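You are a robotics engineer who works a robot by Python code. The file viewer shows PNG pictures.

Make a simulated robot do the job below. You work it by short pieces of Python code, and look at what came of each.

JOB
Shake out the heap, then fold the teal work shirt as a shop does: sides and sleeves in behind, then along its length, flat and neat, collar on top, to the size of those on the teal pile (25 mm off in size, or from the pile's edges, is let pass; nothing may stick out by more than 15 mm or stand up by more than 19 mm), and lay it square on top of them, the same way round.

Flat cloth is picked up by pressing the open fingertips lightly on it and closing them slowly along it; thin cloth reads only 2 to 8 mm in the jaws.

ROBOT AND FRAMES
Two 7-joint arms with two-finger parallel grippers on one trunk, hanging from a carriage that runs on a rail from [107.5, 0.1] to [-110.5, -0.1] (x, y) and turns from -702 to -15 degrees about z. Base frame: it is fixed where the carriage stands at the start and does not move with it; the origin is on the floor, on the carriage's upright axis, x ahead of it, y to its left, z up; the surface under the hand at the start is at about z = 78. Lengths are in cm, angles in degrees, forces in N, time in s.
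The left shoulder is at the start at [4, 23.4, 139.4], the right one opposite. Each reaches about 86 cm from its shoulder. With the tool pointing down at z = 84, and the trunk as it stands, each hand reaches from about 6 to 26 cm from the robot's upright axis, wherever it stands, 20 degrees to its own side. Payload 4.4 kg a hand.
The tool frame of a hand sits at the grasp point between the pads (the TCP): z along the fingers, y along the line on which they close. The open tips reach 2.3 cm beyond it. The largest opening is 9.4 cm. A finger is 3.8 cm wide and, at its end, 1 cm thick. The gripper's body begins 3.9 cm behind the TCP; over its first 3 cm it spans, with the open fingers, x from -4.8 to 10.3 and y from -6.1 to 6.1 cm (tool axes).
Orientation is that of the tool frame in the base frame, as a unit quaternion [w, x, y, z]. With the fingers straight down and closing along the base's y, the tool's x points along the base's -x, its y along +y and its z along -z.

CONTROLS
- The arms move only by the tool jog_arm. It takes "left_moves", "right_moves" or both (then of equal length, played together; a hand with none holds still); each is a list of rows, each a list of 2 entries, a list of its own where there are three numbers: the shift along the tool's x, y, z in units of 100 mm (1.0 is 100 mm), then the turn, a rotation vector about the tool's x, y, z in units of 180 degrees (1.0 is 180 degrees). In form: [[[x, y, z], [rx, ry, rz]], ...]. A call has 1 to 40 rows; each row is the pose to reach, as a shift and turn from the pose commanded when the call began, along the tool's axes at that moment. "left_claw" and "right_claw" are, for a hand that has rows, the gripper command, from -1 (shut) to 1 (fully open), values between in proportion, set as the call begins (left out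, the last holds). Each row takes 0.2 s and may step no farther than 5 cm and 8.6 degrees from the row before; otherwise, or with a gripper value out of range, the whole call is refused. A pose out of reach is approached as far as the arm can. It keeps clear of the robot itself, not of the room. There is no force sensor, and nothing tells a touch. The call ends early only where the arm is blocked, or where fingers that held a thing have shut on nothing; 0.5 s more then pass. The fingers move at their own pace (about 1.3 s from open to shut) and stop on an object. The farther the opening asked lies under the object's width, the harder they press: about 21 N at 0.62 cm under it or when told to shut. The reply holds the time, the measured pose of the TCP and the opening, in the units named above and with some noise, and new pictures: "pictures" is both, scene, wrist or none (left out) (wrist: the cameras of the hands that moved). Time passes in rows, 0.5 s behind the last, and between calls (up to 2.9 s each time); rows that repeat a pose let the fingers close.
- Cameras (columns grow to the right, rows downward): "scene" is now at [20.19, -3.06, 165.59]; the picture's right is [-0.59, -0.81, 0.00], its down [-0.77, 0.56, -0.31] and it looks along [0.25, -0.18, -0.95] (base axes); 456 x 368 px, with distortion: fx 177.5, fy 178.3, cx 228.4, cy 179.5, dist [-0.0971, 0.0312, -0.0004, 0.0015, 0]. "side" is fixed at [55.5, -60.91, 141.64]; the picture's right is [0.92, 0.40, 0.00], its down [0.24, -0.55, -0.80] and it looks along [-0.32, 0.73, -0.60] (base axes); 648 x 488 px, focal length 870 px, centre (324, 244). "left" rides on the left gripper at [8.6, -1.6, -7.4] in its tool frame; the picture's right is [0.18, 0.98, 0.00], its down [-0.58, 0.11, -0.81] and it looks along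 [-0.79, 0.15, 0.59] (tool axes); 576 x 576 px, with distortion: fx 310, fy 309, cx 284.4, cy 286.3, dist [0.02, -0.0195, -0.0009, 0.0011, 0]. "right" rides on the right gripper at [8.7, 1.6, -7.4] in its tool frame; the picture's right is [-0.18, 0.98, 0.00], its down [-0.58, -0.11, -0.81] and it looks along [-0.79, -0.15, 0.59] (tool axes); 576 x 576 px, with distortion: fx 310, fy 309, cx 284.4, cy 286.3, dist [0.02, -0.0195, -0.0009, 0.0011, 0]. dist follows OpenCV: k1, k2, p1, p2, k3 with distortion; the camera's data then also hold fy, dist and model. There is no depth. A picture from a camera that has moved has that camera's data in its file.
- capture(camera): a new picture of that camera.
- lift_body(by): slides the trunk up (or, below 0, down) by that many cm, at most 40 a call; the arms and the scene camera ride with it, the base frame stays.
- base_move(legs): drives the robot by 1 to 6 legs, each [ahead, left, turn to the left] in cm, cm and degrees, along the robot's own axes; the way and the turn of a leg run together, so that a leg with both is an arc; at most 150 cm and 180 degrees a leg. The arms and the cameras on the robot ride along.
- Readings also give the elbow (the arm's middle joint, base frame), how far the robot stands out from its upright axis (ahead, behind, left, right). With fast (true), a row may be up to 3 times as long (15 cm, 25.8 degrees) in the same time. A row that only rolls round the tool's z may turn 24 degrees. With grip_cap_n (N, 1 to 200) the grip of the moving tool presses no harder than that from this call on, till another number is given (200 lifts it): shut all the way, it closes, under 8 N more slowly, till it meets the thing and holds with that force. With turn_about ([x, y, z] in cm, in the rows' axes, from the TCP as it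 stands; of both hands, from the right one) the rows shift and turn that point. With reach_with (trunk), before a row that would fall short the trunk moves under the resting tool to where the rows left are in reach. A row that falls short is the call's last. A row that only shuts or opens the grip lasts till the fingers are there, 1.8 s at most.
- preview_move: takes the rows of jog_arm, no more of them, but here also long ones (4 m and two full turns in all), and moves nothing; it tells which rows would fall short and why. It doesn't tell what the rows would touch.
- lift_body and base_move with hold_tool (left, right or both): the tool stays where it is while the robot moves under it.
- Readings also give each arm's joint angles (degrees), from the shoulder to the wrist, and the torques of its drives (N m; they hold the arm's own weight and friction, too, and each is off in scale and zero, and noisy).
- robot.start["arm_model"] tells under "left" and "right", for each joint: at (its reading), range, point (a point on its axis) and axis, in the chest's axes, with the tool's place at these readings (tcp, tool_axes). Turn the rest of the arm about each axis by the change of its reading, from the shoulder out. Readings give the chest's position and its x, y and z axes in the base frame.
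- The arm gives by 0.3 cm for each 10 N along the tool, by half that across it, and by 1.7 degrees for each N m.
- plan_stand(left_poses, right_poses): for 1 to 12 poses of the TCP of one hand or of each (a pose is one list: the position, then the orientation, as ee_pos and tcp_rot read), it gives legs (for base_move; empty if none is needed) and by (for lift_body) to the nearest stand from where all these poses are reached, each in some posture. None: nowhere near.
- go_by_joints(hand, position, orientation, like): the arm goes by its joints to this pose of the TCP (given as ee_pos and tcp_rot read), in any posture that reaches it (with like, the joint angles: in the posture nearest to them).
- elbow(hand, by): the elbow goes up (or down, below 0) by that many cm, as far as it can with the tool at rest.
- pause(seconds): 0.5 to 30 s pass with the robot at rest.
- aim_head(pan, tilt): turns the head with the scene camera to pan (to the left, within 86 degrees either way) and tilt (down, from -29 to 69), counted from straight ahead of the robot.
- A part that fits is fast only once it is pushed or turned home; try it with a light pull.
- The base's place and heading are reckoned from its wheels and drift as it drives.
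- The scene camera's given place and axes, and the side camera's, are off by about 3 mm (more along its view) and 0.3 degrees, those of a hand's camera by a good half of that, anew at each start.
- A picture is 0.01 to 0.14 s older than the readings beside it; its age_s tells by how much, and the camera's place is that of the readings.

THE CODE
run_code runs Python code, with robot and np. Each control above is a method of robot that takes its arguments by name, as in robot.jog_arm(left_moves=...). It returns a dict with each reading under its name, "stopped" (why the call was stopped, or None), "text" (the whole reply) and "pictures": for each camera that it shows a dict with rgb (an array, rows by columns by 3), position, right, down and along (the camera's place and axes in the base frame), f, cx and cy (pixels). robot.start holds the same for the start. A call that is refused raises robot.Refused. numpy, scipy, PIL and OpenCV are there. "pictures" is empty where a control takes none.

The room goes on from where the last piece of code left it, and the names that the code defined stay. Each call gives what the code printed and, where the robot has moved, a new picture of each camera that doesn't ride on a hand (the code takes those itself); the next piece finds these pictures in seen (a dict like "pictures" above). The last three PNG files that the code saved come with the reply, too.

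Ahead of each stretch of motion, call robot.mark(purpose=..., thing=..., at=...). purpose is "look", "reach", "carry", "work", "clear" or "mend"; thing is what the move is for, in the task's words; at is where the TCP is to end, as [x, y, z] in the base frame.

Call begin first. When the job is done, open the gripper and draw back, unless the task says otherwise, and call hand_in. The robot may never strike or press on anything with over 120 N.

Request:
begin()

```text
The code runs in /workdir/runs/start0.
time: 0.0
left_ee_pos: [49.29, 11.52, 102.87]
left_tcp_rot: [0.0, 0.0, 1.0, 0.0]
left_gripper_width: 9.39
left_joint angles: [28.4, 11.1, -32.5, 97.4, 26.0, -114.7, 37.1]
left_joint torques: [11.98, -1.18, 2.67, 7.01, -0.07, 0.03, 0.06]
left_elbow: [23.9, 29.0, 108.0]
right_ee_pos: [54.36, -24.49, 103.95]
right_tcp_rot: [0.0, 0.0, 1.0, 0.0]
right_gripper_width: 9.39
right_joint angles: [43.3, 34.9, -48.8, 90.3, 52.9, -98.1, 38.9]
right_joint torques: [17.73, 3.78, 6.29, 3.98, 0.15, 0.15, -0.14]
right_elbow: [27.5, -42.9, 117.4]
trunk travel left (down, up): [-53.1, 23.9]
robot x, y, heading: [-0.13, -0.44, 0.1]
stands out: [60.0, 9.0, 36.0, 51.0]
chest position: [0.0, -0.0, 139.36]
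chest axes: [[1.0, 0.0, 0.0], [0.0, 1.0, 0.0], [0.0, 0.0, 1.0]]
head pan, tilt: [-36.1, 71.7]
at 0 s; pictures: scene, side
```

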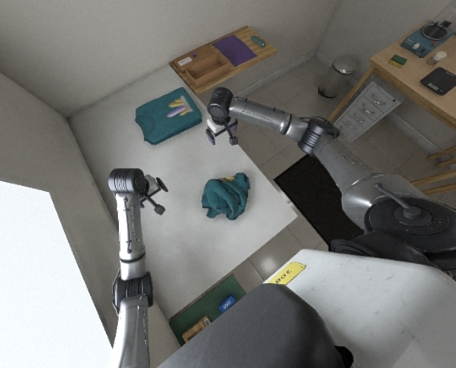

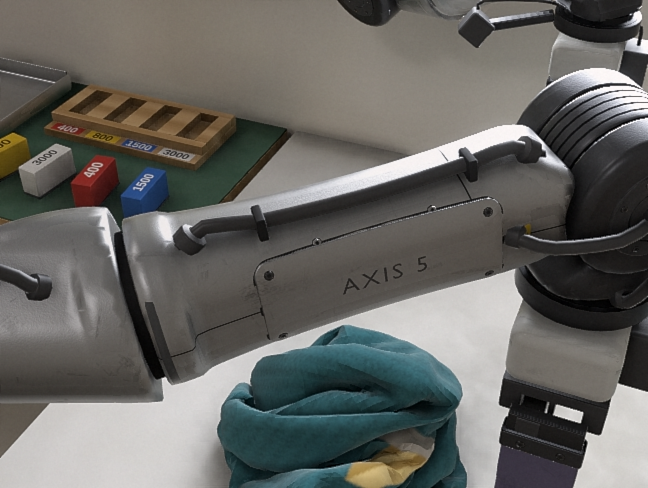

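```python
from PIL import Image
import cv2, json
print(robot.start.keys())
for k,v in robot.start.items():
    if k not in('pictures','text'): print(k,v)
pics={}
for c in ['scene','side','left','right']:
    r=robot.capture(camera=c)
    p=r['pictures'][c]; pics[c]=p
    print(c,{k:v for k,v in p.items() if k!='rgb'})
Image.fromarray(pics['scene']['rgb']).resize((1368,1104),Image.LANCZOS).save('scene.png')
Image.fromarray(pics['left']['rgb']).save('left.png')
Image.fromarray(pics['right']['rgb']).save('right.png')
```

```text
dict_keys(['stopped', 'text', 'time', 'left_ee_pos', 'left_tcp_rot', 'left_gripper_width', 'left_joint angles', 'left_joint torques', 'left_elbow', 'right_ee_pos', 'right_tcp_rot', 'right_gripper_width', 'right_joint angles', 'right_joint torques', 'right_elbow', 'trunk travel left (down, up)', 'robot x, y, heading', 'stands out', 'chest position', 'chest axes', 'head pan, tilt', 'pictures', 'arm_model'])
stopped None
time 0.0
left_ee_pos [49.29, 11.52, 102.87]
left_tcp_rot [0.0, 0.0, 1.0, 0.0]
left_gripper_width 9.39
left_joint angles [28.4, 11.1, -32.5, 97.4, 26.0, -114.7, 37.1]
left_joint torques [11.98, -1.18, 2.67, 7.01, -0.07, 0.03, 0.06]
left_elbow [23.9, 29.0, 108.0]
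right_ee_pos [54.36, -24.49, 103.95]
right_tcp_rot [0.0, 0.0, 1.0, 0.0]
right_gripper_width 9.39
right_joint angles [43.3, 34.9, -48.8, 90.3, 52.9, -98.1, 38.9]
right_joint torques [17.73, 3.78, 6.29, 3.98, 0.15, 0.15, -0.14]
right_elbow [27.5, -42.9, 117.4]
trunk travel left (down, up) [-53.1, 23.9]
robot x, y, heading [-0.13, -0.44, 0.1]
stands out [60.0, 9.0, 36.0, 51.0]
chest position [0.0, -0.0, 139.36]
chest axes [[1.0, 0.0, 0.0], [0.0, 1.0, 0.0], [0.0, 0.0, 1.0]]
head pan, tilt [-36.1, 71.7]
arm_model {'left': {'at': [28.38, 11.06, -32.49, 97.39, 25.99, -114.74, 37.09], 'range': [[-66.0, 170.0], [-23.0, 147.0], [-147.0, 147.0], [2.0, 144.0], [-164.0, 164.0], [-115.0, 115.0], [-172.0, 172.0]], 'point': [[4.0, 16.14, 0.0], [4.0, 23.44, 0.0], [9.24, 25.59, -9.7], [23.95, 28.97, -31.36], [33.26, 23.65, -29.55], [49.29, 11.53, -20.28], [49.29, 11.53, -25.78]], 'axis': [[0.0, -1.0, 0.0], [0.8798, 0.0, 0.4754], [-0.4665, -0.1918, 0.8634], [-0.3957, -0.8278, -0.3977], [-0.7244, 0.5475, -0.4188], [-0.603, -0.7977, 0.0002], [-0.0002, 0.0004, 1.0]], 'slides': [False, False, False, False, False, False, False], 'tcp': [49.29, 11.52, -36.48], 'tool_axes': [[-1.0, -0.0001, -0.0002], [-0.0001, 1.0, -0.0004], [0.0002, -0.0004, -1.0]]}, 'right': {'at': [43.28, 34.88, -48.84, 90.33, 52.95, -98.1, 38.86], 'range': [[-66.0, 170.0], [-23.0, 147.0], [-147.0, 147.0], [2.0, 144.0], [-164.0, 164.0], [-115.0, 115.0], [-172.0, 172.0]], 'point': [[4.0, -16.14, 0.0], [4.0, -23.43, 0.0], [10.32, -29.86, -6.71], [27.48, -42.92, -21.93], [37.29, -38.23, -22.33], [54.35, -24.49, -19.2], [54.36, -24.49, -24.7]], 'axis': [[0.0, -1.0, 0.0], [-0.728, 0.0, -0.6855], [0.5624, -0.5719, -0.5972], [0.29, -0.5399, 0.7902], [0.7711, 0.6208, 0.1412], [0.6271, -0.7789, 0.0001], [0.0003, 0.0001, -1.0]], 'slides':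 [False, False, False, False, False, False, False], 'tcp': [54.36, -24.49, -35.4], 'tool_axes': [[-1.0, 0.0004, -0.0003], [0.0004, 1.0, 0.0001], [0.0003, 0.0001, -1.0]]}}
scene {'position': array([ 20.19,  -3.06, 165.59]), 'right': array([-0.5894, -0.8078,  0.    ]), 'down': array([-0.7671,  0.5597, -0.3133]), 'along': array([ 0.2531, -0.1847, -0.9496]), 'f': 177.5, 'cx': 228.4, 'cy': 179.5, 'fy': 178.3, 'dist': array([-0.0971,  0.0312, -0.0004,  0.0015,  0.    ]), 'model': 'radial', 'age_s': 0.027}
side {'position': array([ 55.5 , -60.91, 141.64]), 'right': array([0.9179, 0.3969, 0.    ]), 'down': array([ 0.2393, -0.5534, -0.7978]), 'along': array([-0.3166,  0.7323, -0.6029]), 'f': 869.9, 'cx': 324.0, 'cy': 244.0, 'age_s': 0.045}
left {'position': array([ 40.63,   9.85, 110.32]), 'right': array([-0.1846,  0.9828, -0.0012]), 'down': array([0.5801, 0.11  , 0.8071]), 'along': array([ 0.7934,  0.1482, -0.5904]), 'f': 310.0, 'cx': 284.4, 'cy': 286.3, 'fy': 309.0, 'dist': array([ 0.02  , -0.0195, -0.0009,  0.0011,  0.    ]), 'model': 'radial', 'age_s': 0.04}
right {'position': array([ 45.8 , -22.84, 111.4 ]), 'right': array([ 1.842e-01,  9.829e-01, -2.000e-04]), 'down': array([ 0.58  , -0.1086,  0.8072]), 'along': array([ 0.7934, -0.1487, -0.5902]), 'f': 310.0, 'cx': 284.4, 'cy': 286.3, 'fy': 309.0, 'dist': array([ 0.02  , -0.0195, -0.0009,  0.0011,  0.    ]), 'model': 'radial', 'age_s': 0.041}
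at 0 s; pictures: scene.png, left.png, right.png
```

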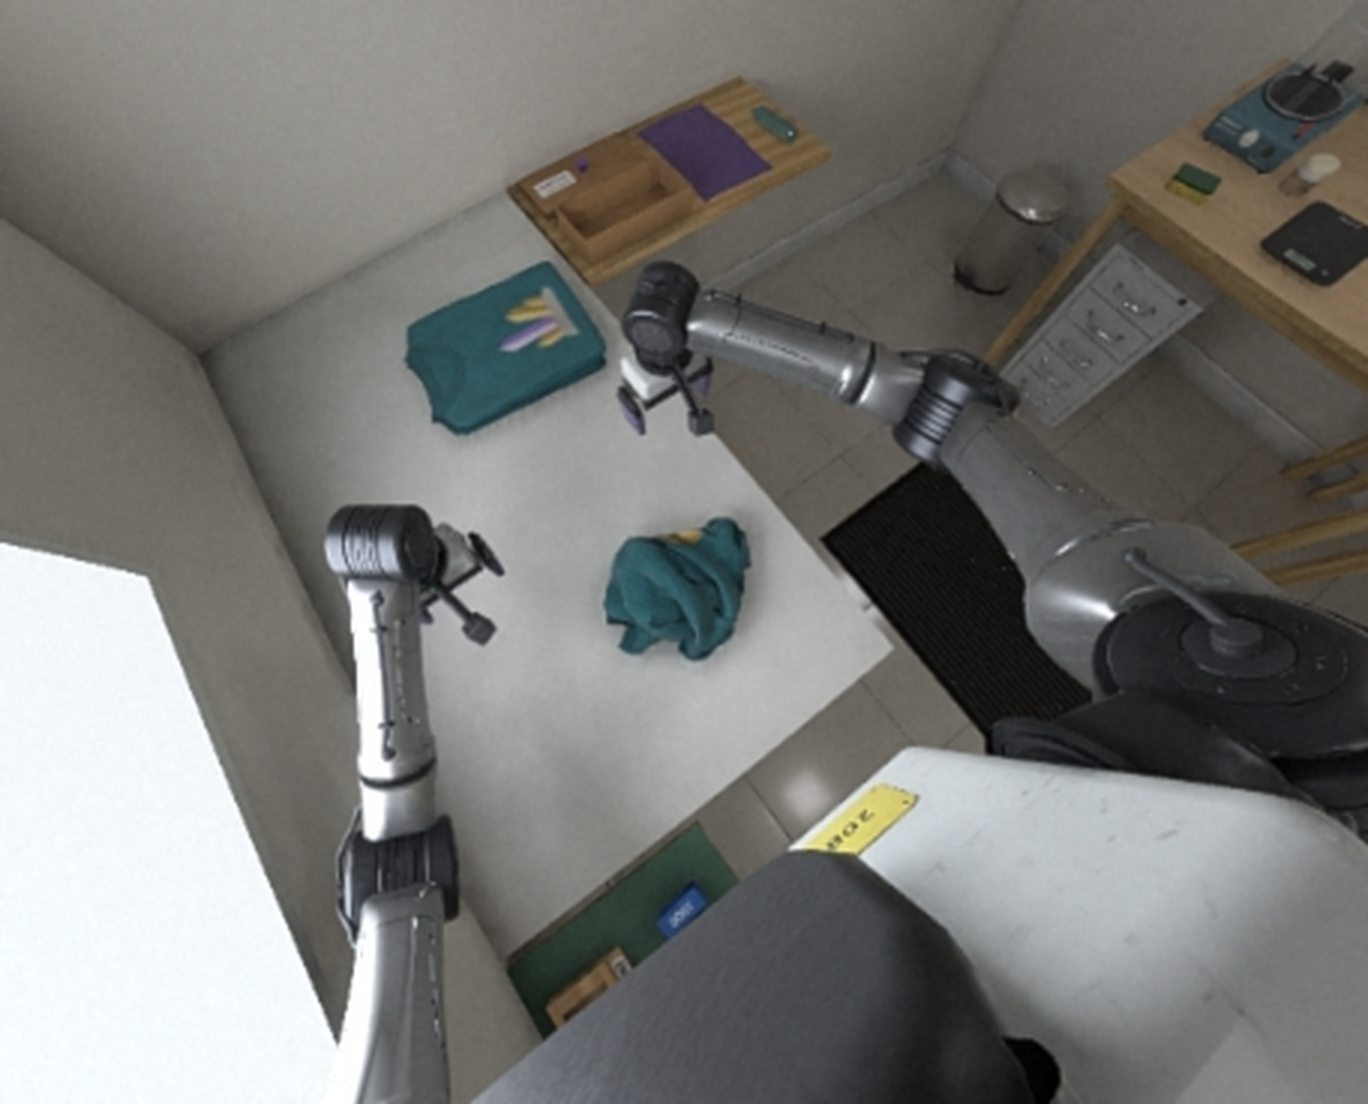

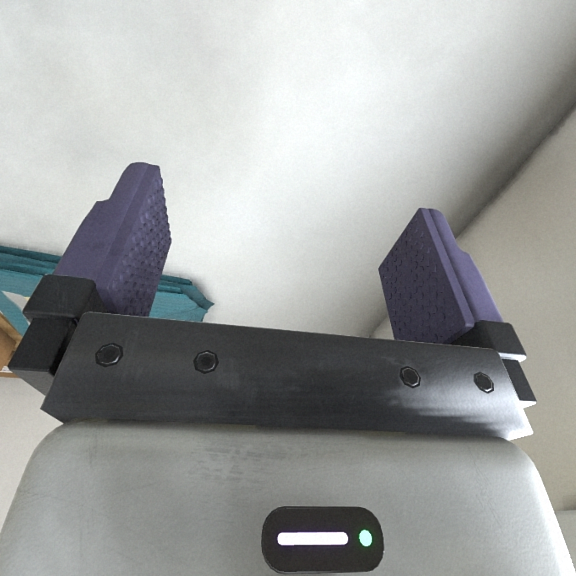

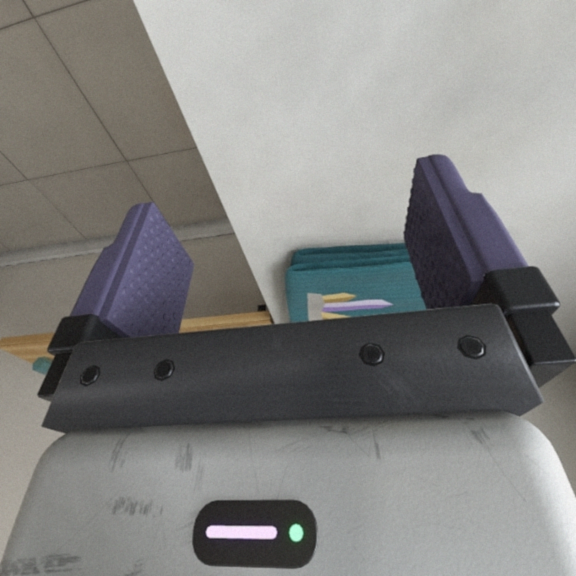

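```python
from scipy.spatial.transform import Rotation as Rot, Slerp
from PIL import ImageDraw
def Kd(p):
    K=np.array([[p['f'],0,p['cx']],[0,p.get('fy',p['f']),p['cy']],[0,0,1.]])
    d=np.array(p.get('dist',np.zeros(5)),float)
    return K,d
def Rc(p): return np.array([p['right'],p['down'],p['along']],float)
def proj(p,P):
    P=np.asarray(P,float); sh=P.shape[:-1]
    X=(P.reshape(-1,3)-p['position'])@Rc(p).T
    K,d=Kd(p)
    z=np.where(X[:,2]>1e-3,X[:,2],np.nan)
    x=X[:,0]/z;y=X[:,1]/z;r2=x*x+y*y
    f=1+d[0]*r2+d[1]*r2*r2+d[4]*r2**3
    xd=x*f+2*d[2]*x*y+d[3]*(r2+2*x*x); yd=y*f+d[2]*(r2+2*y*y)+2*d[3]*x*y
    uv=np.stack([K[0,0]*xd+K[0,2],K[1,1]*yd+K[1,2]],-1)
    uv[r2>3.2]=np.nan
    return uv.reshape(sh+(2,))
def ray(p,u,v):
    K,d=Kd(p)
    x=cv2.undistortPointsIter(np.array([[[u,v]]],float),K,d,None,None,(3,100,1e-9))[0,0]
    w=np.array([x[0],x[1],1])@Rc(p); return w/np.linalg.norm(w)
def hit(p,u,v,z=78):
    w=ray(p,u,v); return p['position']+w*(z-p['position'][2])/w[2]
def tri(obs):
    A=np.zeros((3,3));b=np.zeros(3)
    for p,u,v in obs:
        w=ray(p,u,v);M=np.eye(3)-np.outer(w,w);A+=M;b+=M@p['position']
    X=np.linalg.solve(A,b)
    return X,[float(np.linalg.norm(np.cross(ray(p,u,v),X-p['position']))) for p,u,v in obs]
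def ortho(p,x0,x1,y0,y1,z=78,s=8,grid=10,name=None,gain=1):
    # image up = +x, image left = +y
    xs=x1-(np.arange(int((x1-x0)*s))+.5)/s; ys=y1-(np.arange(int((y1-y0)*s))+.5)/s
    X,Y=np.meshgrid(xs,ys,indexing='ij')
    uv=np.nan_to_num(proj(p,np.stack([X,Y,np.full_like(X,z)],-1)),nan=-10).astype(np.float32)
    im=cv2.remap(p['rgb'],uv[...,0],uv[...,1],cv2.INTER_CUBIC)
    if gain!=1: im=(255*(im/255.)**(1/gain)).astype(np.uint8)
    I=Image.fromarray(im)
    if grid:
        D=ImageDraw.Draw(I,'RGBA')
        for x in np.arange(np.ceil(x0/grid)*grid,x1,grid):
            D.line([(0,(x1-x)*s),(I.width,(x1-x)*s)],fill=(255,0,0,70));D.text((2,(x1-x)*s),'x%g'%x,fill=(255,0,0,255))
        for y in np.arange(np.ceil(y0/grid)*grid,y1,grid):
            D.line([((y1-y)*s,0),((y1-y)*s,I.height)],fill=(255,0,0,70));D.text(((y1-y)*s+2,2),'y%g'%y,fill=(255,0,0,255))
    if name: I.save(name)
    return I
ortho(pics['scene'],-20,140,-80,80,name='o.png',s=7)
for n,(u,v) in dict(c1=(893,648),c2=(205,352),c3=(508,190),c4=(508,960)).items(): print(n,hit(pics['scene'],u/3-1/3,v/3-1/3))
Image.fromarray(pics['side']['rgb']).resize((1296,976),Image.LANCZOS).save('side.png')
```

```text
c1 [  8.27794501 -36.5718473   78.        ]
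c2 [137.85721999  38.22011495  78.        ]
c3 [137.77728922 -36.90025045  78.        ]
c4 [ 7.29246813 38.34292851 78.        ]
at 0 s; pictures: o.png, side.png
```

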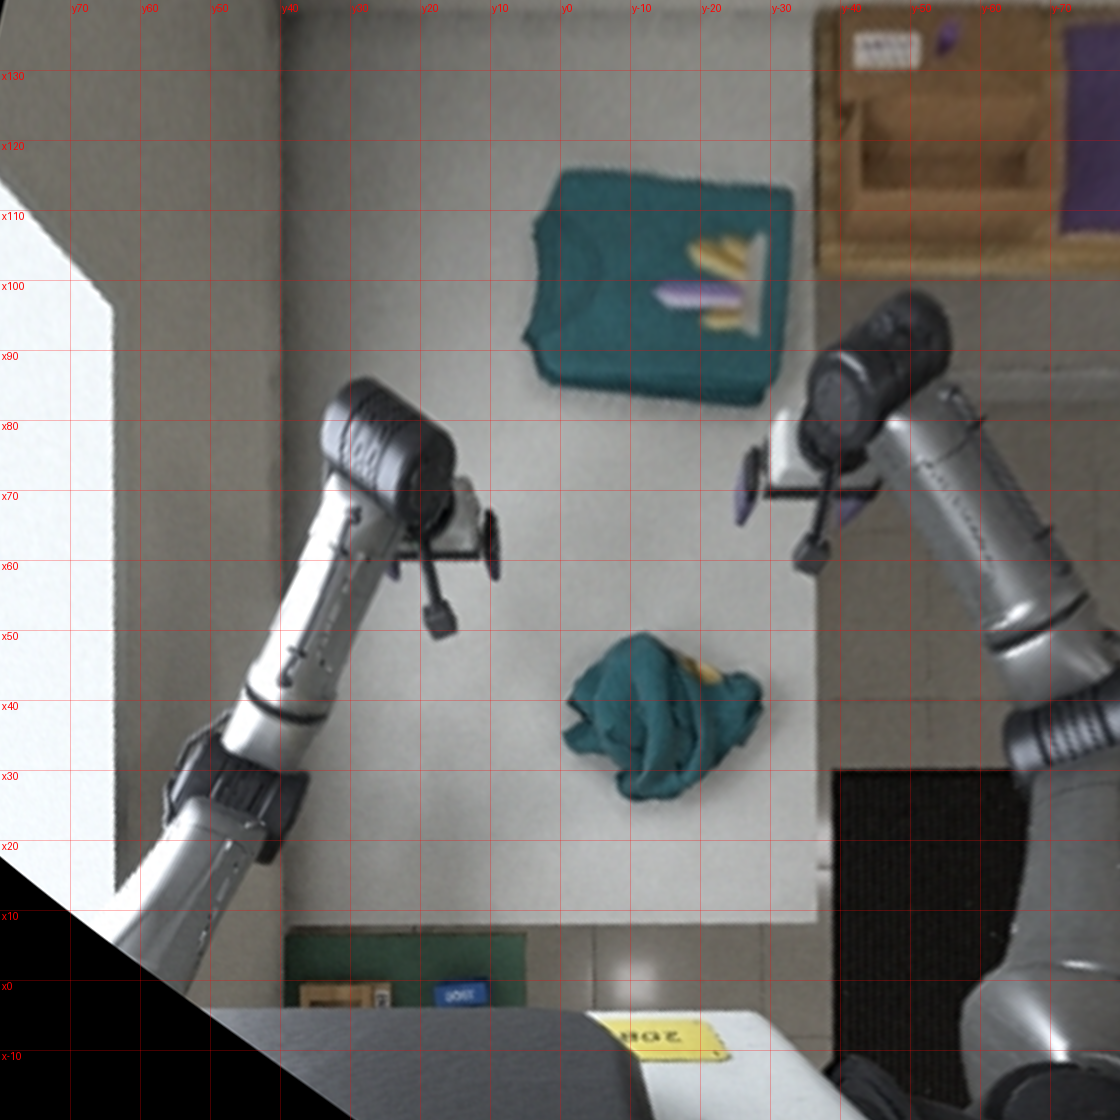

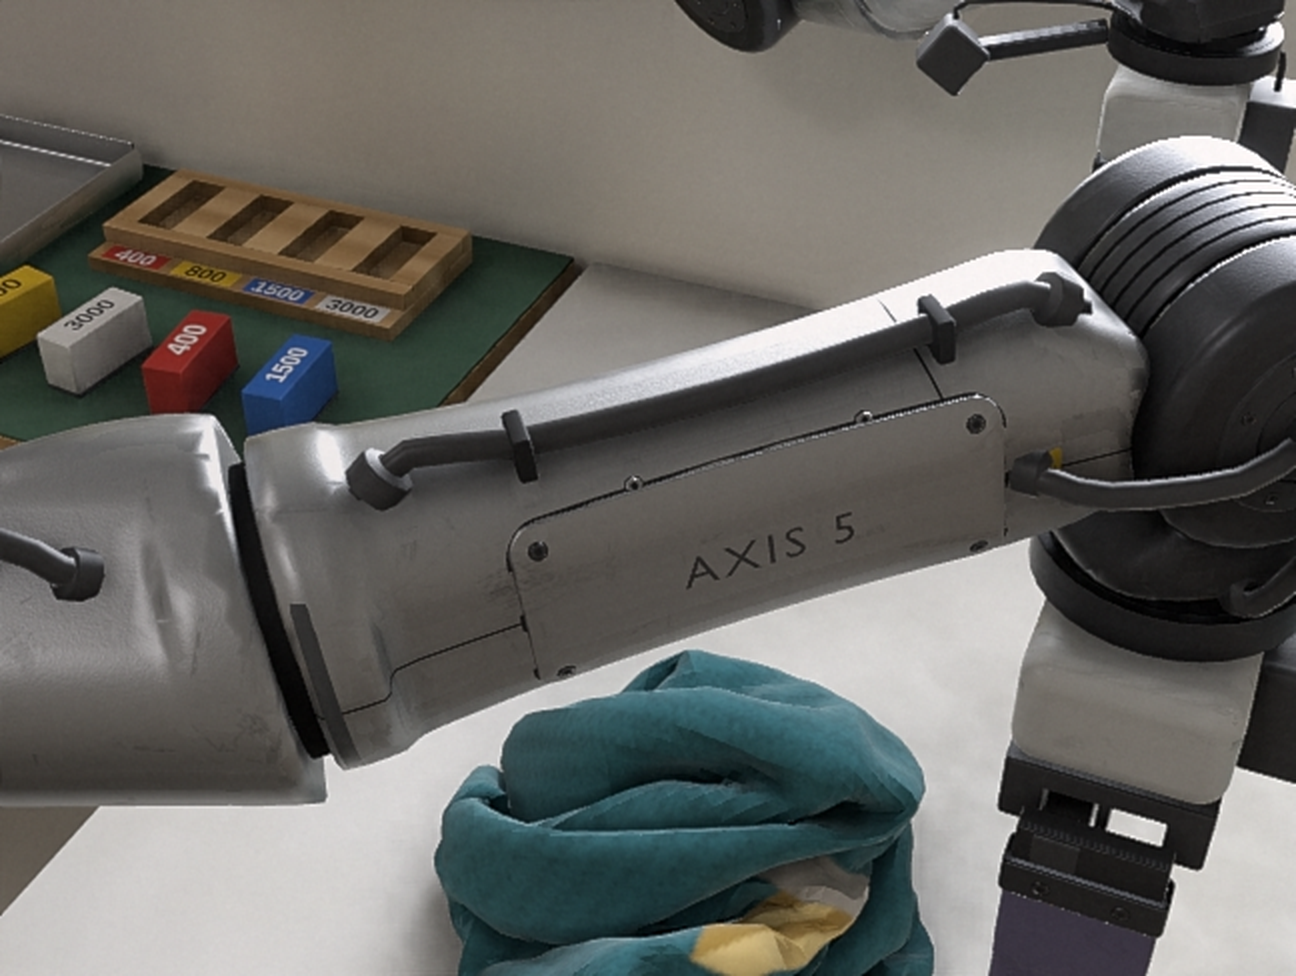

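```python
AM=robot.start['arm_model']
def fk(hand,q,full=False):
    m=AM[hand]; T=np.eye(4); pts=[]
    for i in range(7):
        p=np.array(m['point'][i]);a=np.array(m['axis'][i]);a=a/np.linalg.norm(a)
        pts.append(T[:3,:3]@p+T[:3,3])
        R=Rot.from_rotvec(a*np.radians(q[i]-m['at'][i])).as_matrix()
        Ti=np.eye(4);Ti[:3,:3]=R;Ti[:3,3]=p-R@p
        T=T@Ti
    pos=T[:3,:3]@np.array(m['tcp'])+T[:3,3]; R=T[:3,:3]@np.array(m['tool_axes']).T
    return (pos,R,np.array(pts)) if full else (pos,R)
for h in ['left','right']:
    p,R,pts=fk(h,[0]*7,True); print(h,p.round(1),R.round(2),pts.round(1))
r=robot.preview_move(right_moves=[[[0,0,2.4],[0,0,0]]]); print(r['text'])
r=robot.preview_move(right_moves=[[[1.7,1.0,2.4],[0,0,0]]]); print(r['text']); print(r.keys())
r=robot.plan_stand(left_poses=[[113,0,88,0,0.707,0.707,0],[113,-30,88,0,0.707,0.707,0]],right_poses=[[87,0,88,0,0.707,0.707,0],[87,-30,88,0,0.707,0.707,0]]); print(r['text'])
# averaged, enlarged scene crop
ims=[robot.capture(camera='scene')['pictures']['scene']['rgb'].astype(float) for i in range(8)]
a=np.mean(ims,0)
def crop(a,u0,u1,v0,v1,k,name,g=1.0):
    c=np.clip(a[v0:v1,u0:u1],0,255); c=(255*(c/255.)**(1/g)).astype(np.uint8)
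    Image.fromarray(c).resize(((u1-u0)*k,(v1-v0)*k),Image.BICUBIC).save(name)
crop(a,190,265,160,232,12,'heap.png',1.5)
crop(a,125,215,78,155,12,'pile.png',1.5)
crop(pics['right']['rgb'],260,460,220,340,6,'pile2.png',1.2)
```

```text
left [  4.   23.4 -86.2] [[-1.  0.  0.]
 [ 0.  1. -0.]
 [-0. -0. -1.]] [[  4.   16.1   0. ]
 [  4.   23.4   0. ]
 [  4.   23.4 -11.2]
 [  7.1  23.4 -37.4]
 [  4.   23.4 -47.9]
 [  4.   23.4 -70. ]
 [  4.   23.4 -75.5]]
right [  4.  -23.4 -86.2] [[-1.  0. -0.]
 [ 0.  1. -0.]
 [ 0. -0. -1.]] [[  4.  -16.1   0. ]
 [  4.  -23.4   0. ]
 [  4.  -23.4 -11.2]
 [  7.1 -23.4 -37.4]
 [  4.  -23.4 -47.9]
 [  4.  -23.4 -70. ]
 [  4.  -23.4 -75.5]]
every row is in reach
every row is in reach
dict_keys(['stopped', 'text', 'every row is in reach', 'pictures'])
legs: [[67.43, 0.05, 0.0], [0.0, 0.0, -30.0]]
by: -30.0
at 0 s; pictures: scene, side, heap.png, pile.png, pile2.png
```

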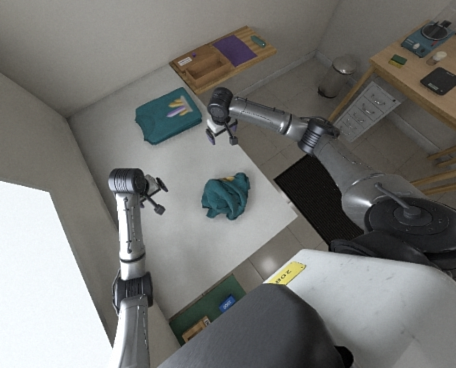

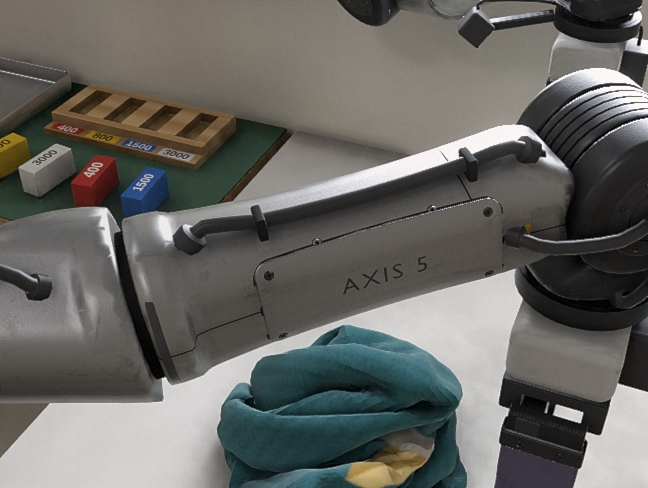

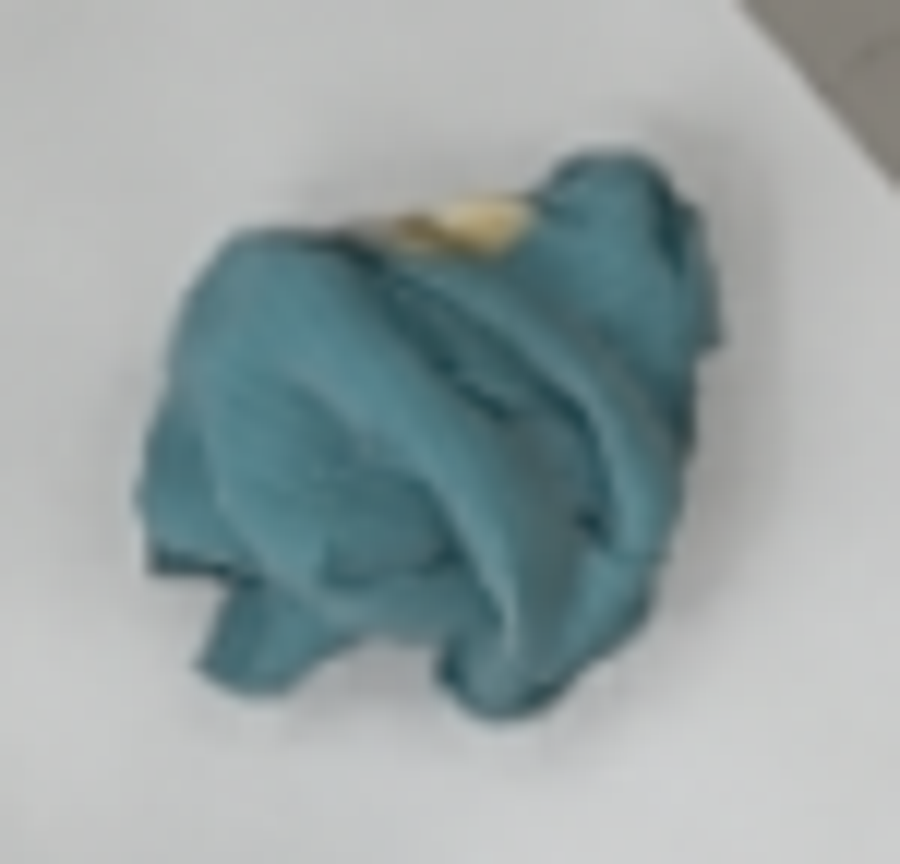

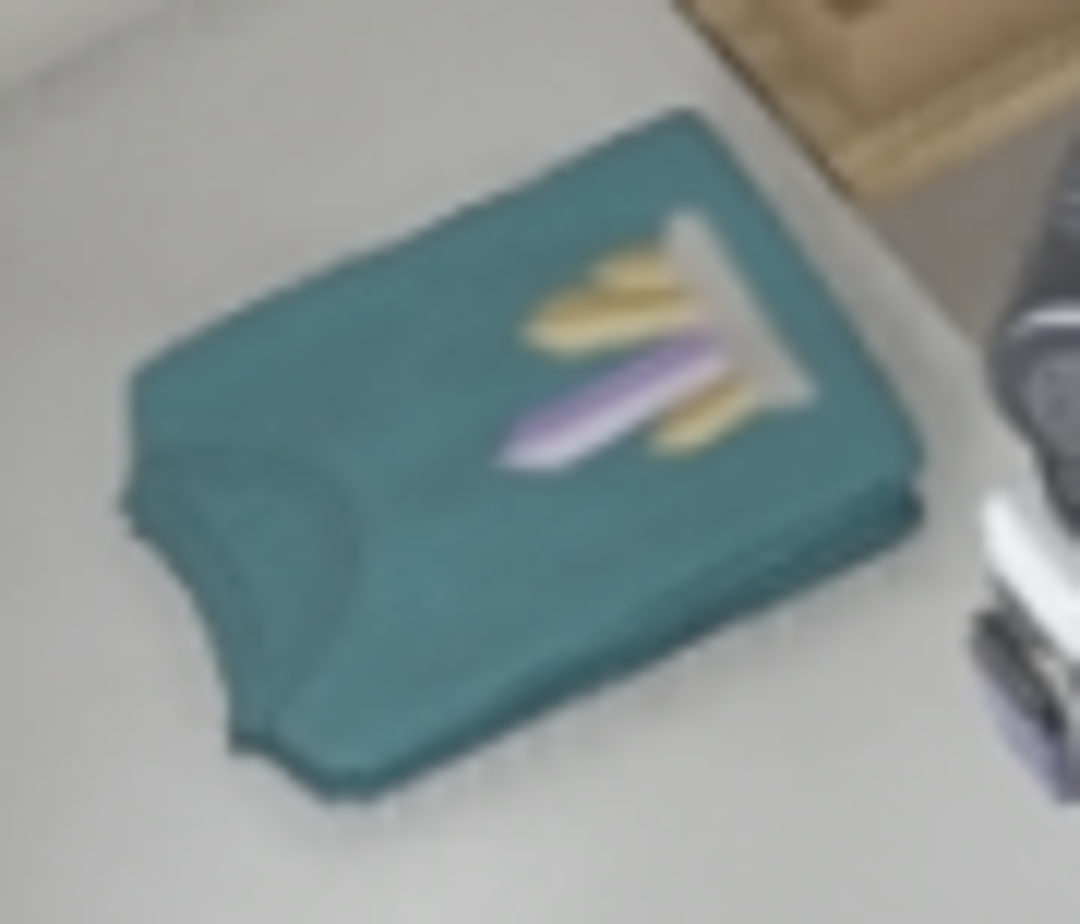

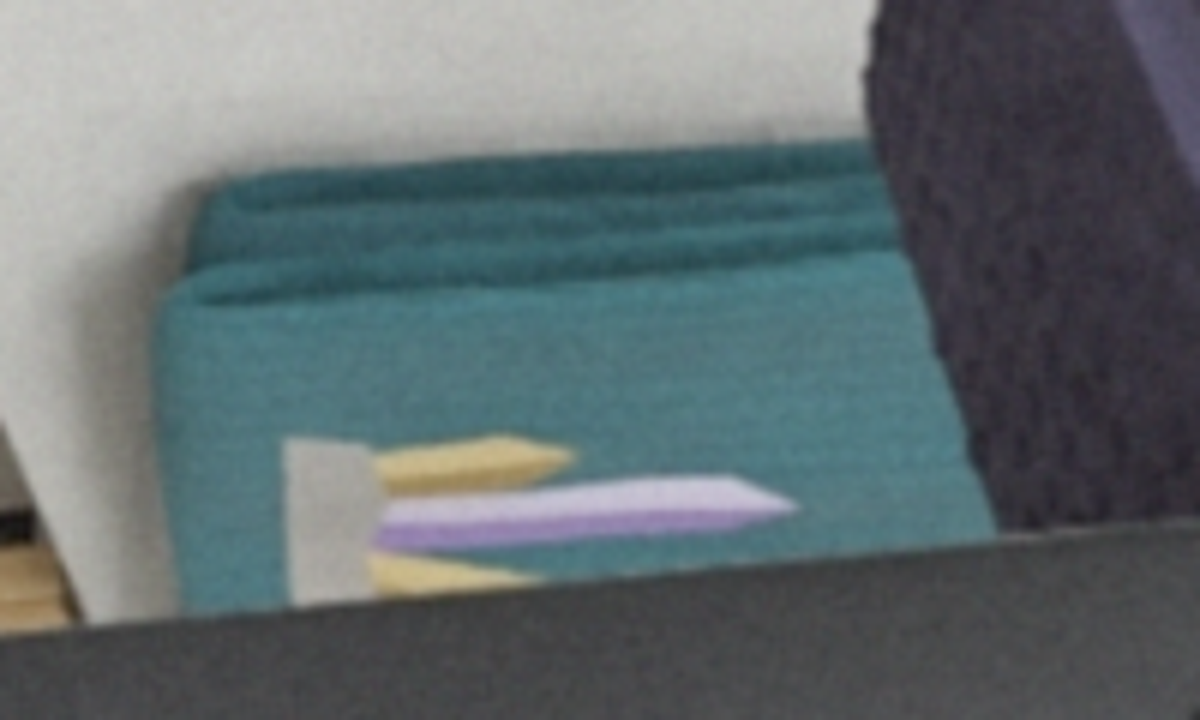

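```python
S=dict(pics['scene']); S['rgb']=a.astype(np.uint8); Rr=pics['right']
f1=lambda u,v:(u/12+125-.5,v/12+78-.5); f2=lambda u,v:(u/6+260-.5,v/6+220-.5)
for n,s,r_ in [('purple',(495,463),(799,508)),('gold',(645,447),(579,456)),('base',(820,397),(285,437))]:
    print(n,tri([(S,*f1(*s)),(Rr,*f2(*r_))]))
for n,r_ in [('bot corner',(225,178)),('bot2',(860,140))]: print(n,hit(Rr,*f2(*r_),78.5))
for z in (81,82):
  for n,r_ in [('top corner',(160,300)),('top2',(900,252)),('topfold',(180,610))]: print(z,n,hit(Rr,*f2(*r_),z))
ortho(S,75,125,-40,12,z=82,s=20,grid=5,name='o.png',gain=1.4)
ortho(Rr,75,125,-40,12,z=82,s=20,grid=5,name='o2.png',gain=1.2)
ortho(pics['left'],75,125,-40,12,z=82,s=20,grid=5,name='o3.png',gain=1.2)
```

```text
purple (array([ 95.23296308, -12.60564048,  81.37864827]), [0.18016139659609162, 0.18016139659612054])
gold (array([ 91.8226    , -18.98997282,  81.01611368]), [0.2179013603350352, 0.21790136033504326])
base (array([ 88.97293075, -27.26102925,  81.25368636]), [0.28424677597978626, 0.2842467759797968])
bot corner [ 80.81106289 -27.42452431  78.5       ]
bot2 [ 82.39620131 -11.5939375   78.5       ]
81 top corner [ 82.37723721 -29.41784242  81.        ]
81 top2 [ 83.92816735 -11.00320031  81.        ]
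81 topfold [ 98.2943338  -31.65933323  81.        ]
82 top corner [ 81.17403862 -29.20146603  82.        ]
82 top2 [ 82.67395131 -11.39256872  82.        ]
82 topfold [ 96.5675465  -31.36922359  82.        ]
at 0 s; pictures: o.png, o2.png, o3.png
```

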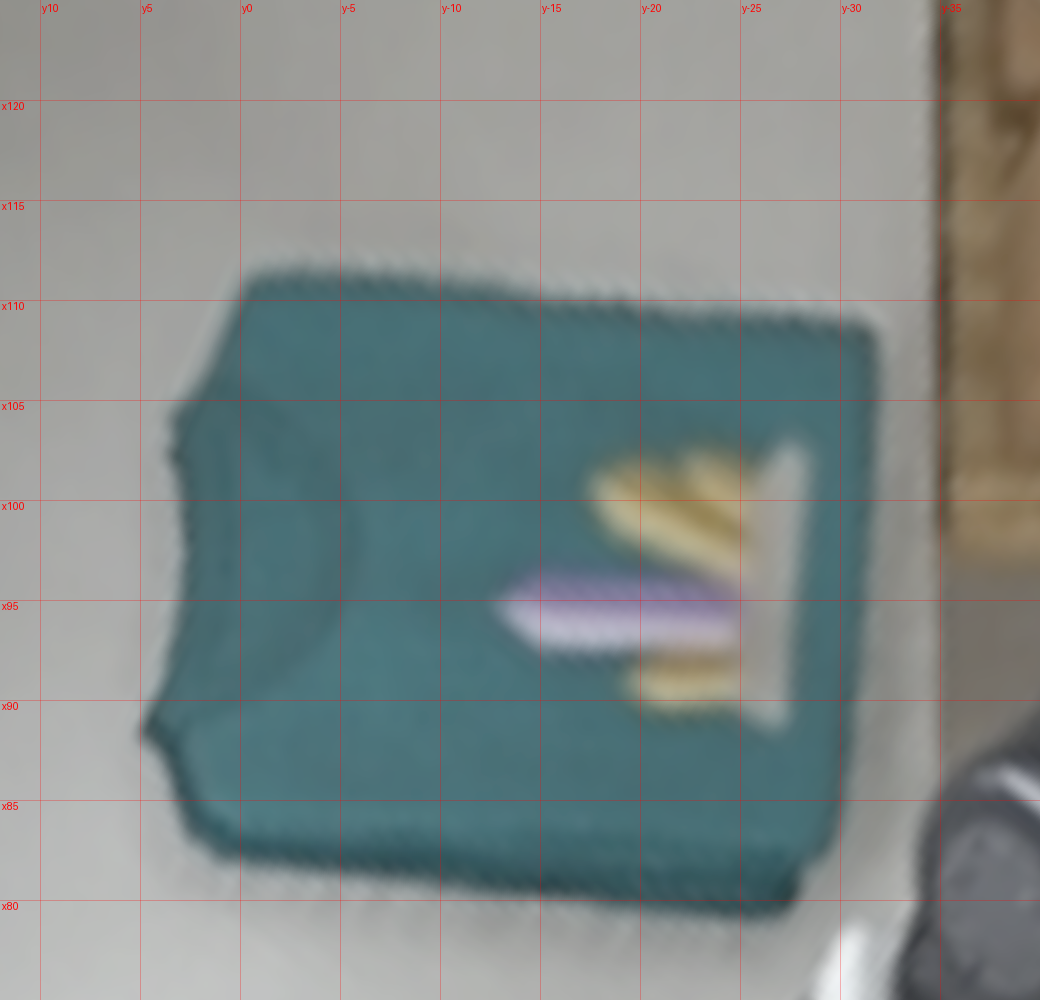

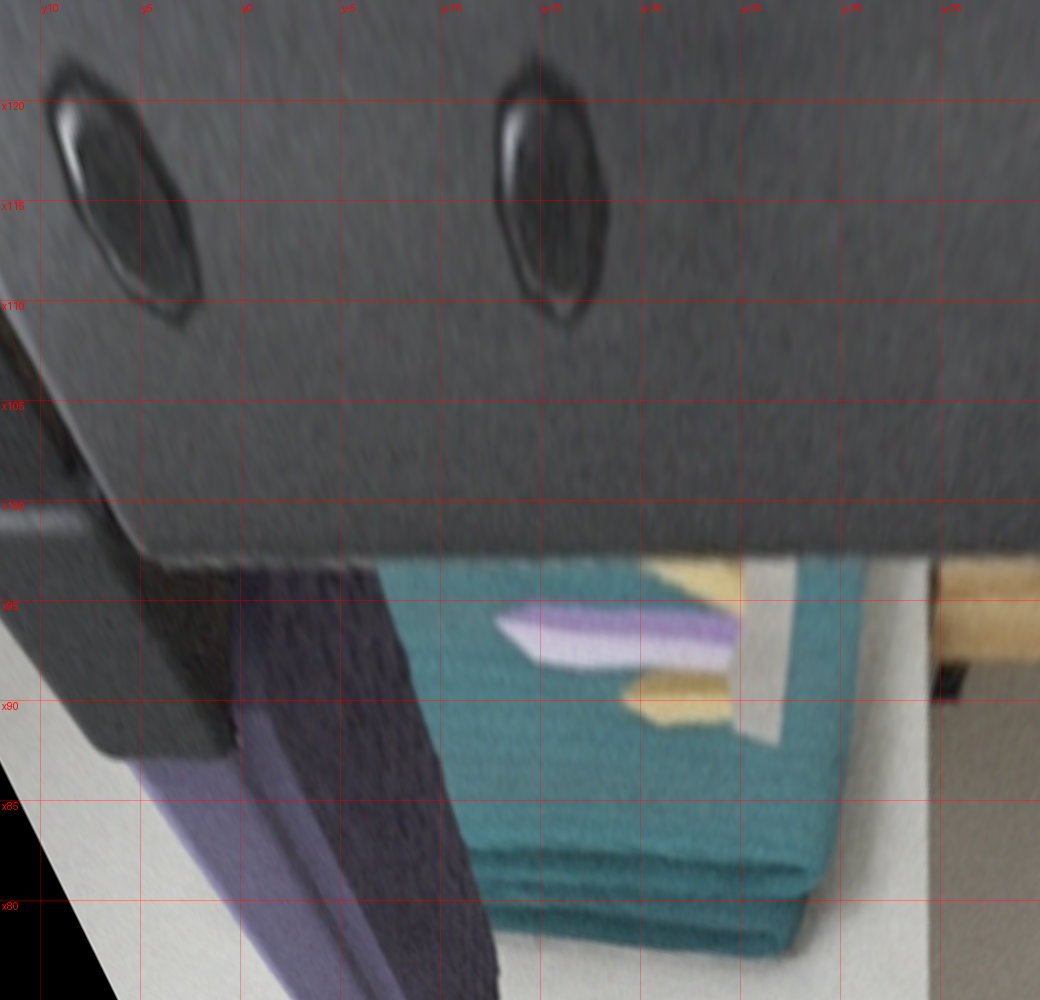

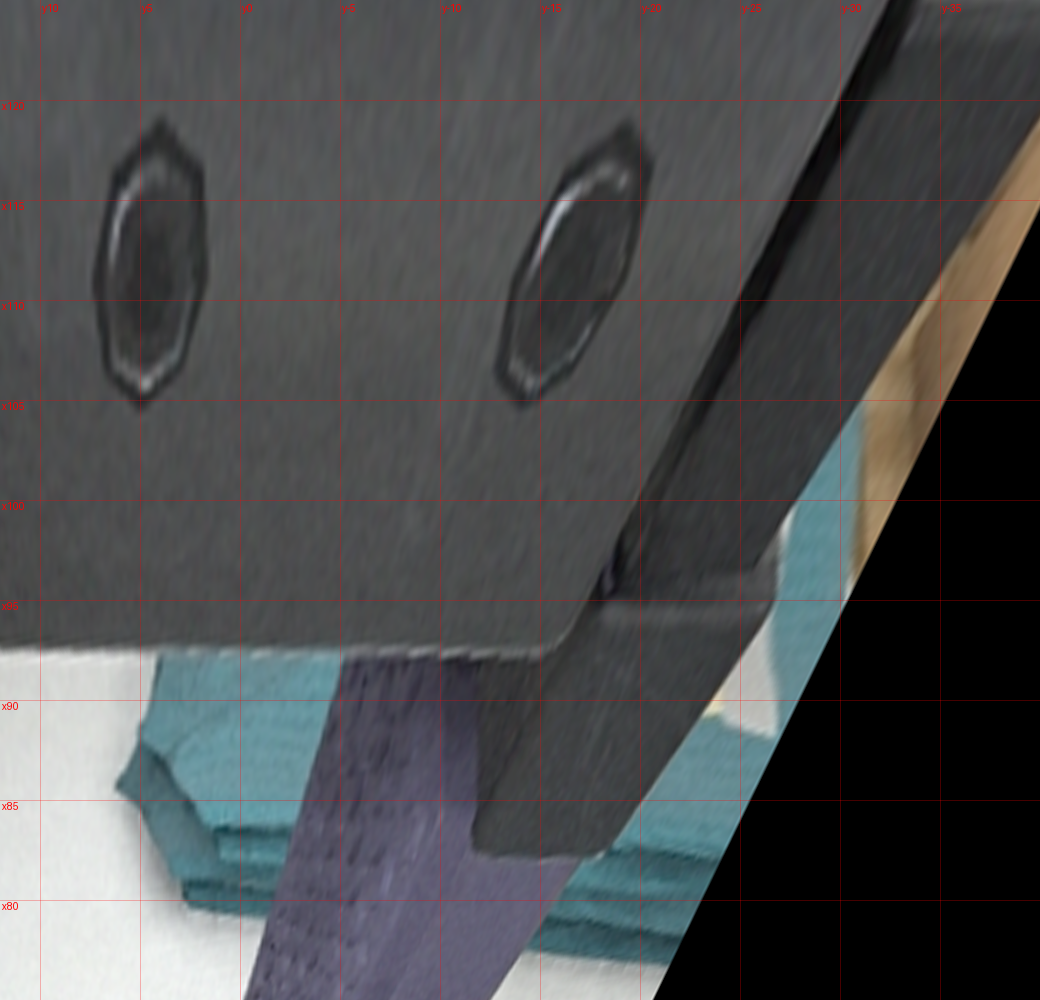

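```python
from scipy.interpolate import PchipInterpolator
ST={k:v for k,v in robot.start.items()}
CMD={}
def q2R(q): return Rot.from_quat([q[1],q[2],q[3],q[0]])
def R2q(R):
    x,y,z,w=R.as_quat(); return [float(w),float(x),float(y),float(z)]
R0=q2R([0,0,1,0])
def O(yaw,pitch=0,roll=0,spin=0):
    # yaw: where the hand camera looks; pitch>0 tips the fingers that way; roll>0 tips them to the left of it; spin about the tool's z
    return Rot.from_euler('z',yaw,degrees=True)*Rot.from_euler('y',-pitch,degrees=True)*Rot.from_euler('x',roll,degrees=True)*R0*Rot.from_euler('z',spin,degrees=True)
def sync(hs=('left','right')):
    for h in hs: CMD[h]=(np.array(ST[h+'_ee_pos'],float),q2R(ST[h+'_tcp_rot']))
def upd(r,show=True):
    for k,v in r.items():
        if k not in('pictures',): ST[k]=v
    if show: status()
    return r
def status():
    print('t',ST['time'],'stopped',ST['stopped'],'base',ST['robot x, y, heading'],'chest z',ST['chest position'][2],'out',ST['stands out'])
    for h in('left','right'):
        R=q2R(ST[h+'_tcp_rot']).as_matrix()
        print(' ',h,ST[h+'_ee_pos'],'cmd',CMD[h][0].round(1),'z',R[:,2].round(2),'x',R[:,0].round(2),'w',ST[h+'_gripper_width'],'elb',ST[h+'_elbow'],'q',ST[h+'_joint angles'])
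sync()
def sample(paths,step=4.0,astep=7.5,ease=True):
    # paths: {hand:[(pos,R or None),...]} equal lengths; returns {hand:[(p,R)]}
    W={}
    for h,w in paths.items():
        L=[CMD[h]]
        for p,R in w: L.append((L[-1][0] if p is None else np.array(p,float),L[-1][1] if R is None else R))
        W[h]=L
    n=len(next(iter(W.values())))
    dur=[max(max(np.linalg.norm(L[i+1][0]-L[i][0])/step,np.degrees((L[i+1][1]*L[i][1].inv()).magnitude())/astep) for L in W.values())+1e-3 for i in range(n-1)]
    t=np.r_[0,np.cumsum(dur)]
    tt=np.linspace(0,t[-1],600); F={}
    for h,L in W.items():
        F[h]=(PchipInterpolator(t,np.array([l[0] for l in L])),Slerp(t,Rot.concatenate([l[1] for l in L])))
    ds=np.zeros(599)
    for h,(fp,fr) in F.items():
        P=fp(tt);Q=fr(tt)
        ds=np.maximum(ds,np.maximum(np.linalg.norm(np.diff(P,axis=0),axis=1)/step,np.degrees((Q[1:]*Q[:-1].inv()).magnitude())/astep))
    s=np.r_[0,np.cumsum(ds+1e-9)]
    N=max(1,int(np.ceil(s[-1])))
    w=np.ones(N)
    if ease and N>=3: w=np.r_[0.5,np.ones(N-1),0.5]
    u=np.cumsum(w)/w.sum()*s[-1]
    ts=np.clip(np.interp(u,s,tt),0,t[-1])
    return {h:[(fp(x),fr(x)) for x in ts] for h,(fp,fr) in F.items()}
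def torows(h,L):
    p0,Rr0=CMD[h]
    return [[[float(x) for x in Rr0.inv().apply(p-p0)/10],[float(x) for x in (Rr0.inv()*R).as_rotvec()/np.pi]] for p,R in L]
def claw(w): return float(np.clip(w/9.4*2-1,-1,1))
def play(Sm,lw=None,rw=None,show=True,**kw):
    n=len(next(iter(Sm.values())))
    for i in range(0,n,40):
        a_={h+'_moves':torows(h,L[i:i+40]) for h,L in Sm.items()}
        if lw is not None: a_['left_claw']=claw(lw)
        if rw is not None: a_['right_claw']=claw(rw)
        r=robot.jog_arm(pictures='none',**a_,**kw); upd(r,False)
        if r['stopped']:
            print(r['text'][:600]); sync(Sm.keys()); break
        for h,L in Sm.items(): CMD[h]=L[i:i+40][-1]
    if show: status()
    return r
def go(L=None,R=None,lw=None,rw=None,step=4.0,astep=7.5,pre=False,show=True,**kw):
    paths={}
    if L: paths['left']=L
    if R: paths['right']=R
    Sm=sample(paths,step,astep)
    if pre:
        n=len(next(iter(Sm.values()))); idx=sorted(set(np.linspace(0,n-1,min(n,40)).round().astype(int)))
        r=robot.preview_move(**{h+'_moves':torows(h,[Ls[i] for i in idx]) for h,Ls in Sm.items()}); print(n,'rows:',r['text']); return Sm
    return play(Sm,lw,rw,show,**kw)
def grip(lw=None,rw=None,n=1,**kw):
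    Sm={}
    if lw is not None: Sm['left']=[CMD['left']]*n
    if rw is not None: Sm['right']=[CMD['right']]*n
    return play(Sm,lw,rw,**kw)
def cap(c,n=1):
    ps=[robot.capture(camera=c)['pictures'][c] for i in range(n)]
    p=dict(ps[-1]); p['rgb']=np.mean([q['rgb'] for q in ps],0).round().astype(np.uint8); return p
def save(p,name,k=2,g=1.0,box=None):
    im=p['rgb']
    if box: im=im[box[2]:box[3],box[0]:box[1]]
    im=(255*(im/255.)**(1/g)).astype(np.uint8)
    Image.fromarray(im).resize((int(im.shape[1]*k),int(im.shape[0]*k)),Image.BICUBIC).save(name)
def chest():
    return np.array(ST['chest position'],float),np.array(ST['chest axes'],float).T
def ik_path(h,Ls,q=None,C=None):
    c,A=C or chest(); q=np.array(ST[h+'_joint angles'] if q is None else q,float); out=[]
    rg=np.array(AM[h]['range'])
    for p,R in Ls:
        pt=A.T@(p-c);Rt=A.T@R.as_matrix()
        for it in range(40):
            p0,Rm=fk(h,q); e=np.r_[pt-p0,20*Rot.from_matrix(Rt@Rm.T).as_rotvec()]
            if np.linalg.norm(e)<.05: break
            J=np.zeros((6,7))
            for j in range(7):
                d=q.copy();d[j]+=.1;p1,R1=fk(h,d);J[:,j]=np.r_[p1-p0,20*Rot.from_matrix(R1@Rm.T).as_rotvec()]/.1
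            free=np.ones(7,bool)
            for k in range(3):
                Jf=J*free; dq=Jf.T@np.linalg.solve(Jf@Jf.T+1e-3*np.eye(6),e)
                bad=((q+dq<rg[:,0])|(q+dq>rg[:,1]))&((q<=rg[:,0]+.01)|(q>=rg[:,1]-.01))
                if not bad.any(): break
                free&=~bad
            q=np.clip(q+dq*min(1,8/max(1e-9,abs(dq).max())),rg[:,0],rg[:,1])
        pts=fk(h,q,True)[2]@A.T+c
        out.append((q.copy(),pts[3],np.linalg.norm(e),pts))
    return out
def chk(Sm,every=4):
    for h,Ls in Sm.items():
        o=ik_path(h,Ls)
        print(h,'max elbow y %.1f'%max(x[1][1] for x in o),'max err %.2f'%max(x[2] for x in o),'end q',o[-1][0].round(0),'elbow',o[-1][1].round(1))
Sm=go(R=[([24,-24,100],O(25))],pre=True); chk(Sm)
Sm=go(R=[([38,-33,99],O(90))],pre=True); chk(Sm)
Sm=go(L=[([38,6,99],O(-90))],pre=True); chk(Sm)
Sm=go(L=[([49,6,99],O(-120))],pre=True); chk(Sm)
```

```text
9 rows: every row is in reach
right max elbow y -43.9 max err 0.05 end q [ 13.  58. -58. 139.  39. -91.  44.] elbow [ 10.7 -53.8 118.2]
14 rows: every row is in reach
right max elbow y -43.5 max err 0.05 end q [ 32.  63. -62. 116.  57. -78. -40.] elbow [ 15.7 -55.4 123.5]
14 rows: every row is in reach
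left max elbow y 34.7 max err 0.05 end q [  30.   22.  -61.  111.   38. -105.  -23.] elbow [ 23.5  34.7 109.3]
18 rows: every row is in reach
left max elbow y 32.7 max err 0.04 end q [ 43.  18. -63.  90.  46. -96. -61.] elbow [ 30.1  32.6 113.9]
at 0 s; pictures: scene, side
```

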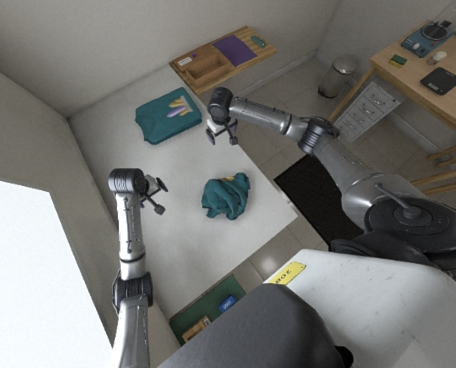

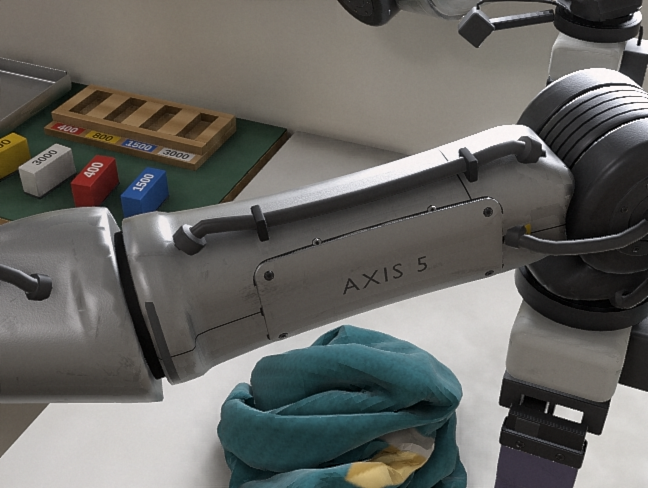

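```python
def base(legs,**kw):
    r=robot.base_move(legs=legs,**kw); upd(r,False); sync(); status()
    if r['stopped']: print(r['text'][:500])
    return r
def lift(by,**kw):
    r=robot.lift_body(by=by,**kw); upd(r,False); sync(); status()
    if r['stopped']: print(r['text'][:500])
    return r
robot.mark(purpose='reach',thing='teal work shirt (heap)',at=[36,-32,98])
base([[0,0,-25]])
Sm=go(L=[([45,6,99],O(-100))],R=[([33,-34,98],O(60))],pre=True); chk(Sm)
```

```text
t 1.8 stopped None base [0.42, -0.09, -25.4] chest z 139.36 out [60.0, 9.0, 36.0, 51.0]
  left [49.51, -10.65, 102.88] cmd [ 49.5 -10.6 102.9] z [ 0.  0. -1.] x [-0.9   0.43  0.  ] w 9.39 elb [34.0, 15.9, 108.0] q [28.4, 11.1, -32.5, 97.4, 26.0, -114.8, 37.1]
  right [38.69, -45.35, 103.94] cmd [ 38.7 -45.4 103.9] z [ 0.  0. -1.] x [-0.9   0.43  0.  ] w 9.39 elb [6.5, -50.5, 117.4] q [43.3, 34.9, -48.8, 90.3, 53.0, -98.1, 38.9]
13 rows: every row is in reach
left max elbow y 36.7 max err 0.02 end q [ 18.  44. -42. 118.  45. -98. -26.] elbow [ 34.   36.7 112.9]
right max elbow y -50.6 max err 0.03 end q [ 43.  37. -69. 104.  52. -89. -25.] elbow [  5.  -50.8 116.9]
at 2 s; pictures: scene, side
```

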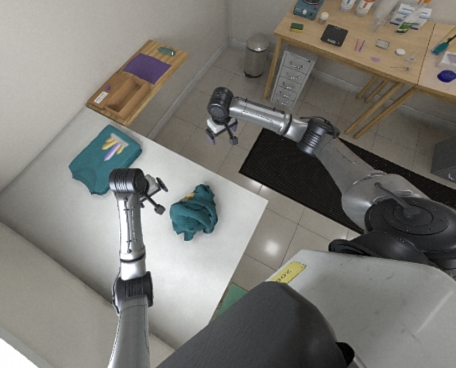

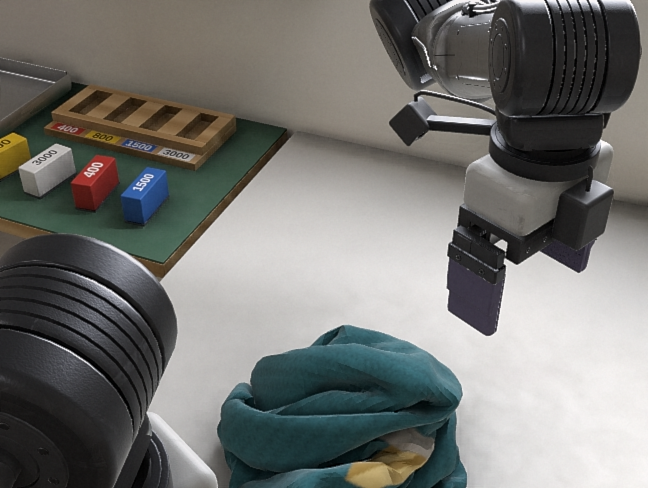

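```python
robot.mark(purpose='reach',thing='teal work shirt (heap)',at=[33,-33,97])
Sm=sample({'right':[([33,-33,97],O(65))]}); chk(Sm)
play(Sm)
pr=cap('right',2); save(pr,'r.png',2,1.3)
ps=cap('side',3); save(ps,'s.png',4,1.4,box=(200,480,300,488))
```

```text
right max elbow y -50.3 max err 0.03 end q [ 43.  36. -71. 104.  52. -87. -28.] elbow [  5.5 -50.3 116.6]
t 5.0 stopped None base [0.42, -0.08, -25.4] chest z 139.36 out [55.0, 9.0, 36.0, 51.0]
  left [49.49, -10.68, 102.87] cmd [ 49.5 -10.6 102.9] z [ 0.  0. -1.] x [-0.9   0.43  0.  ] w 9.39 elb [34.0, 15.9, 108.0] q [28.4, 11.1, -32.5, 97.4, 26.0, -114.7, 37.1]
  right [32.98, -33.02, 96.97] cmd [ 33. -33.  97.] z [ 0. -0. -1.] x [-0.42 -0.91  0.  ] w 9.39 elb [5.3, -50.2, 116.4] q [42.3, 36.1, -70.5, 103.6, 51.1, -87.7, -28.7]
at 5 s; pictures: scene, side, r.png, s.png
```

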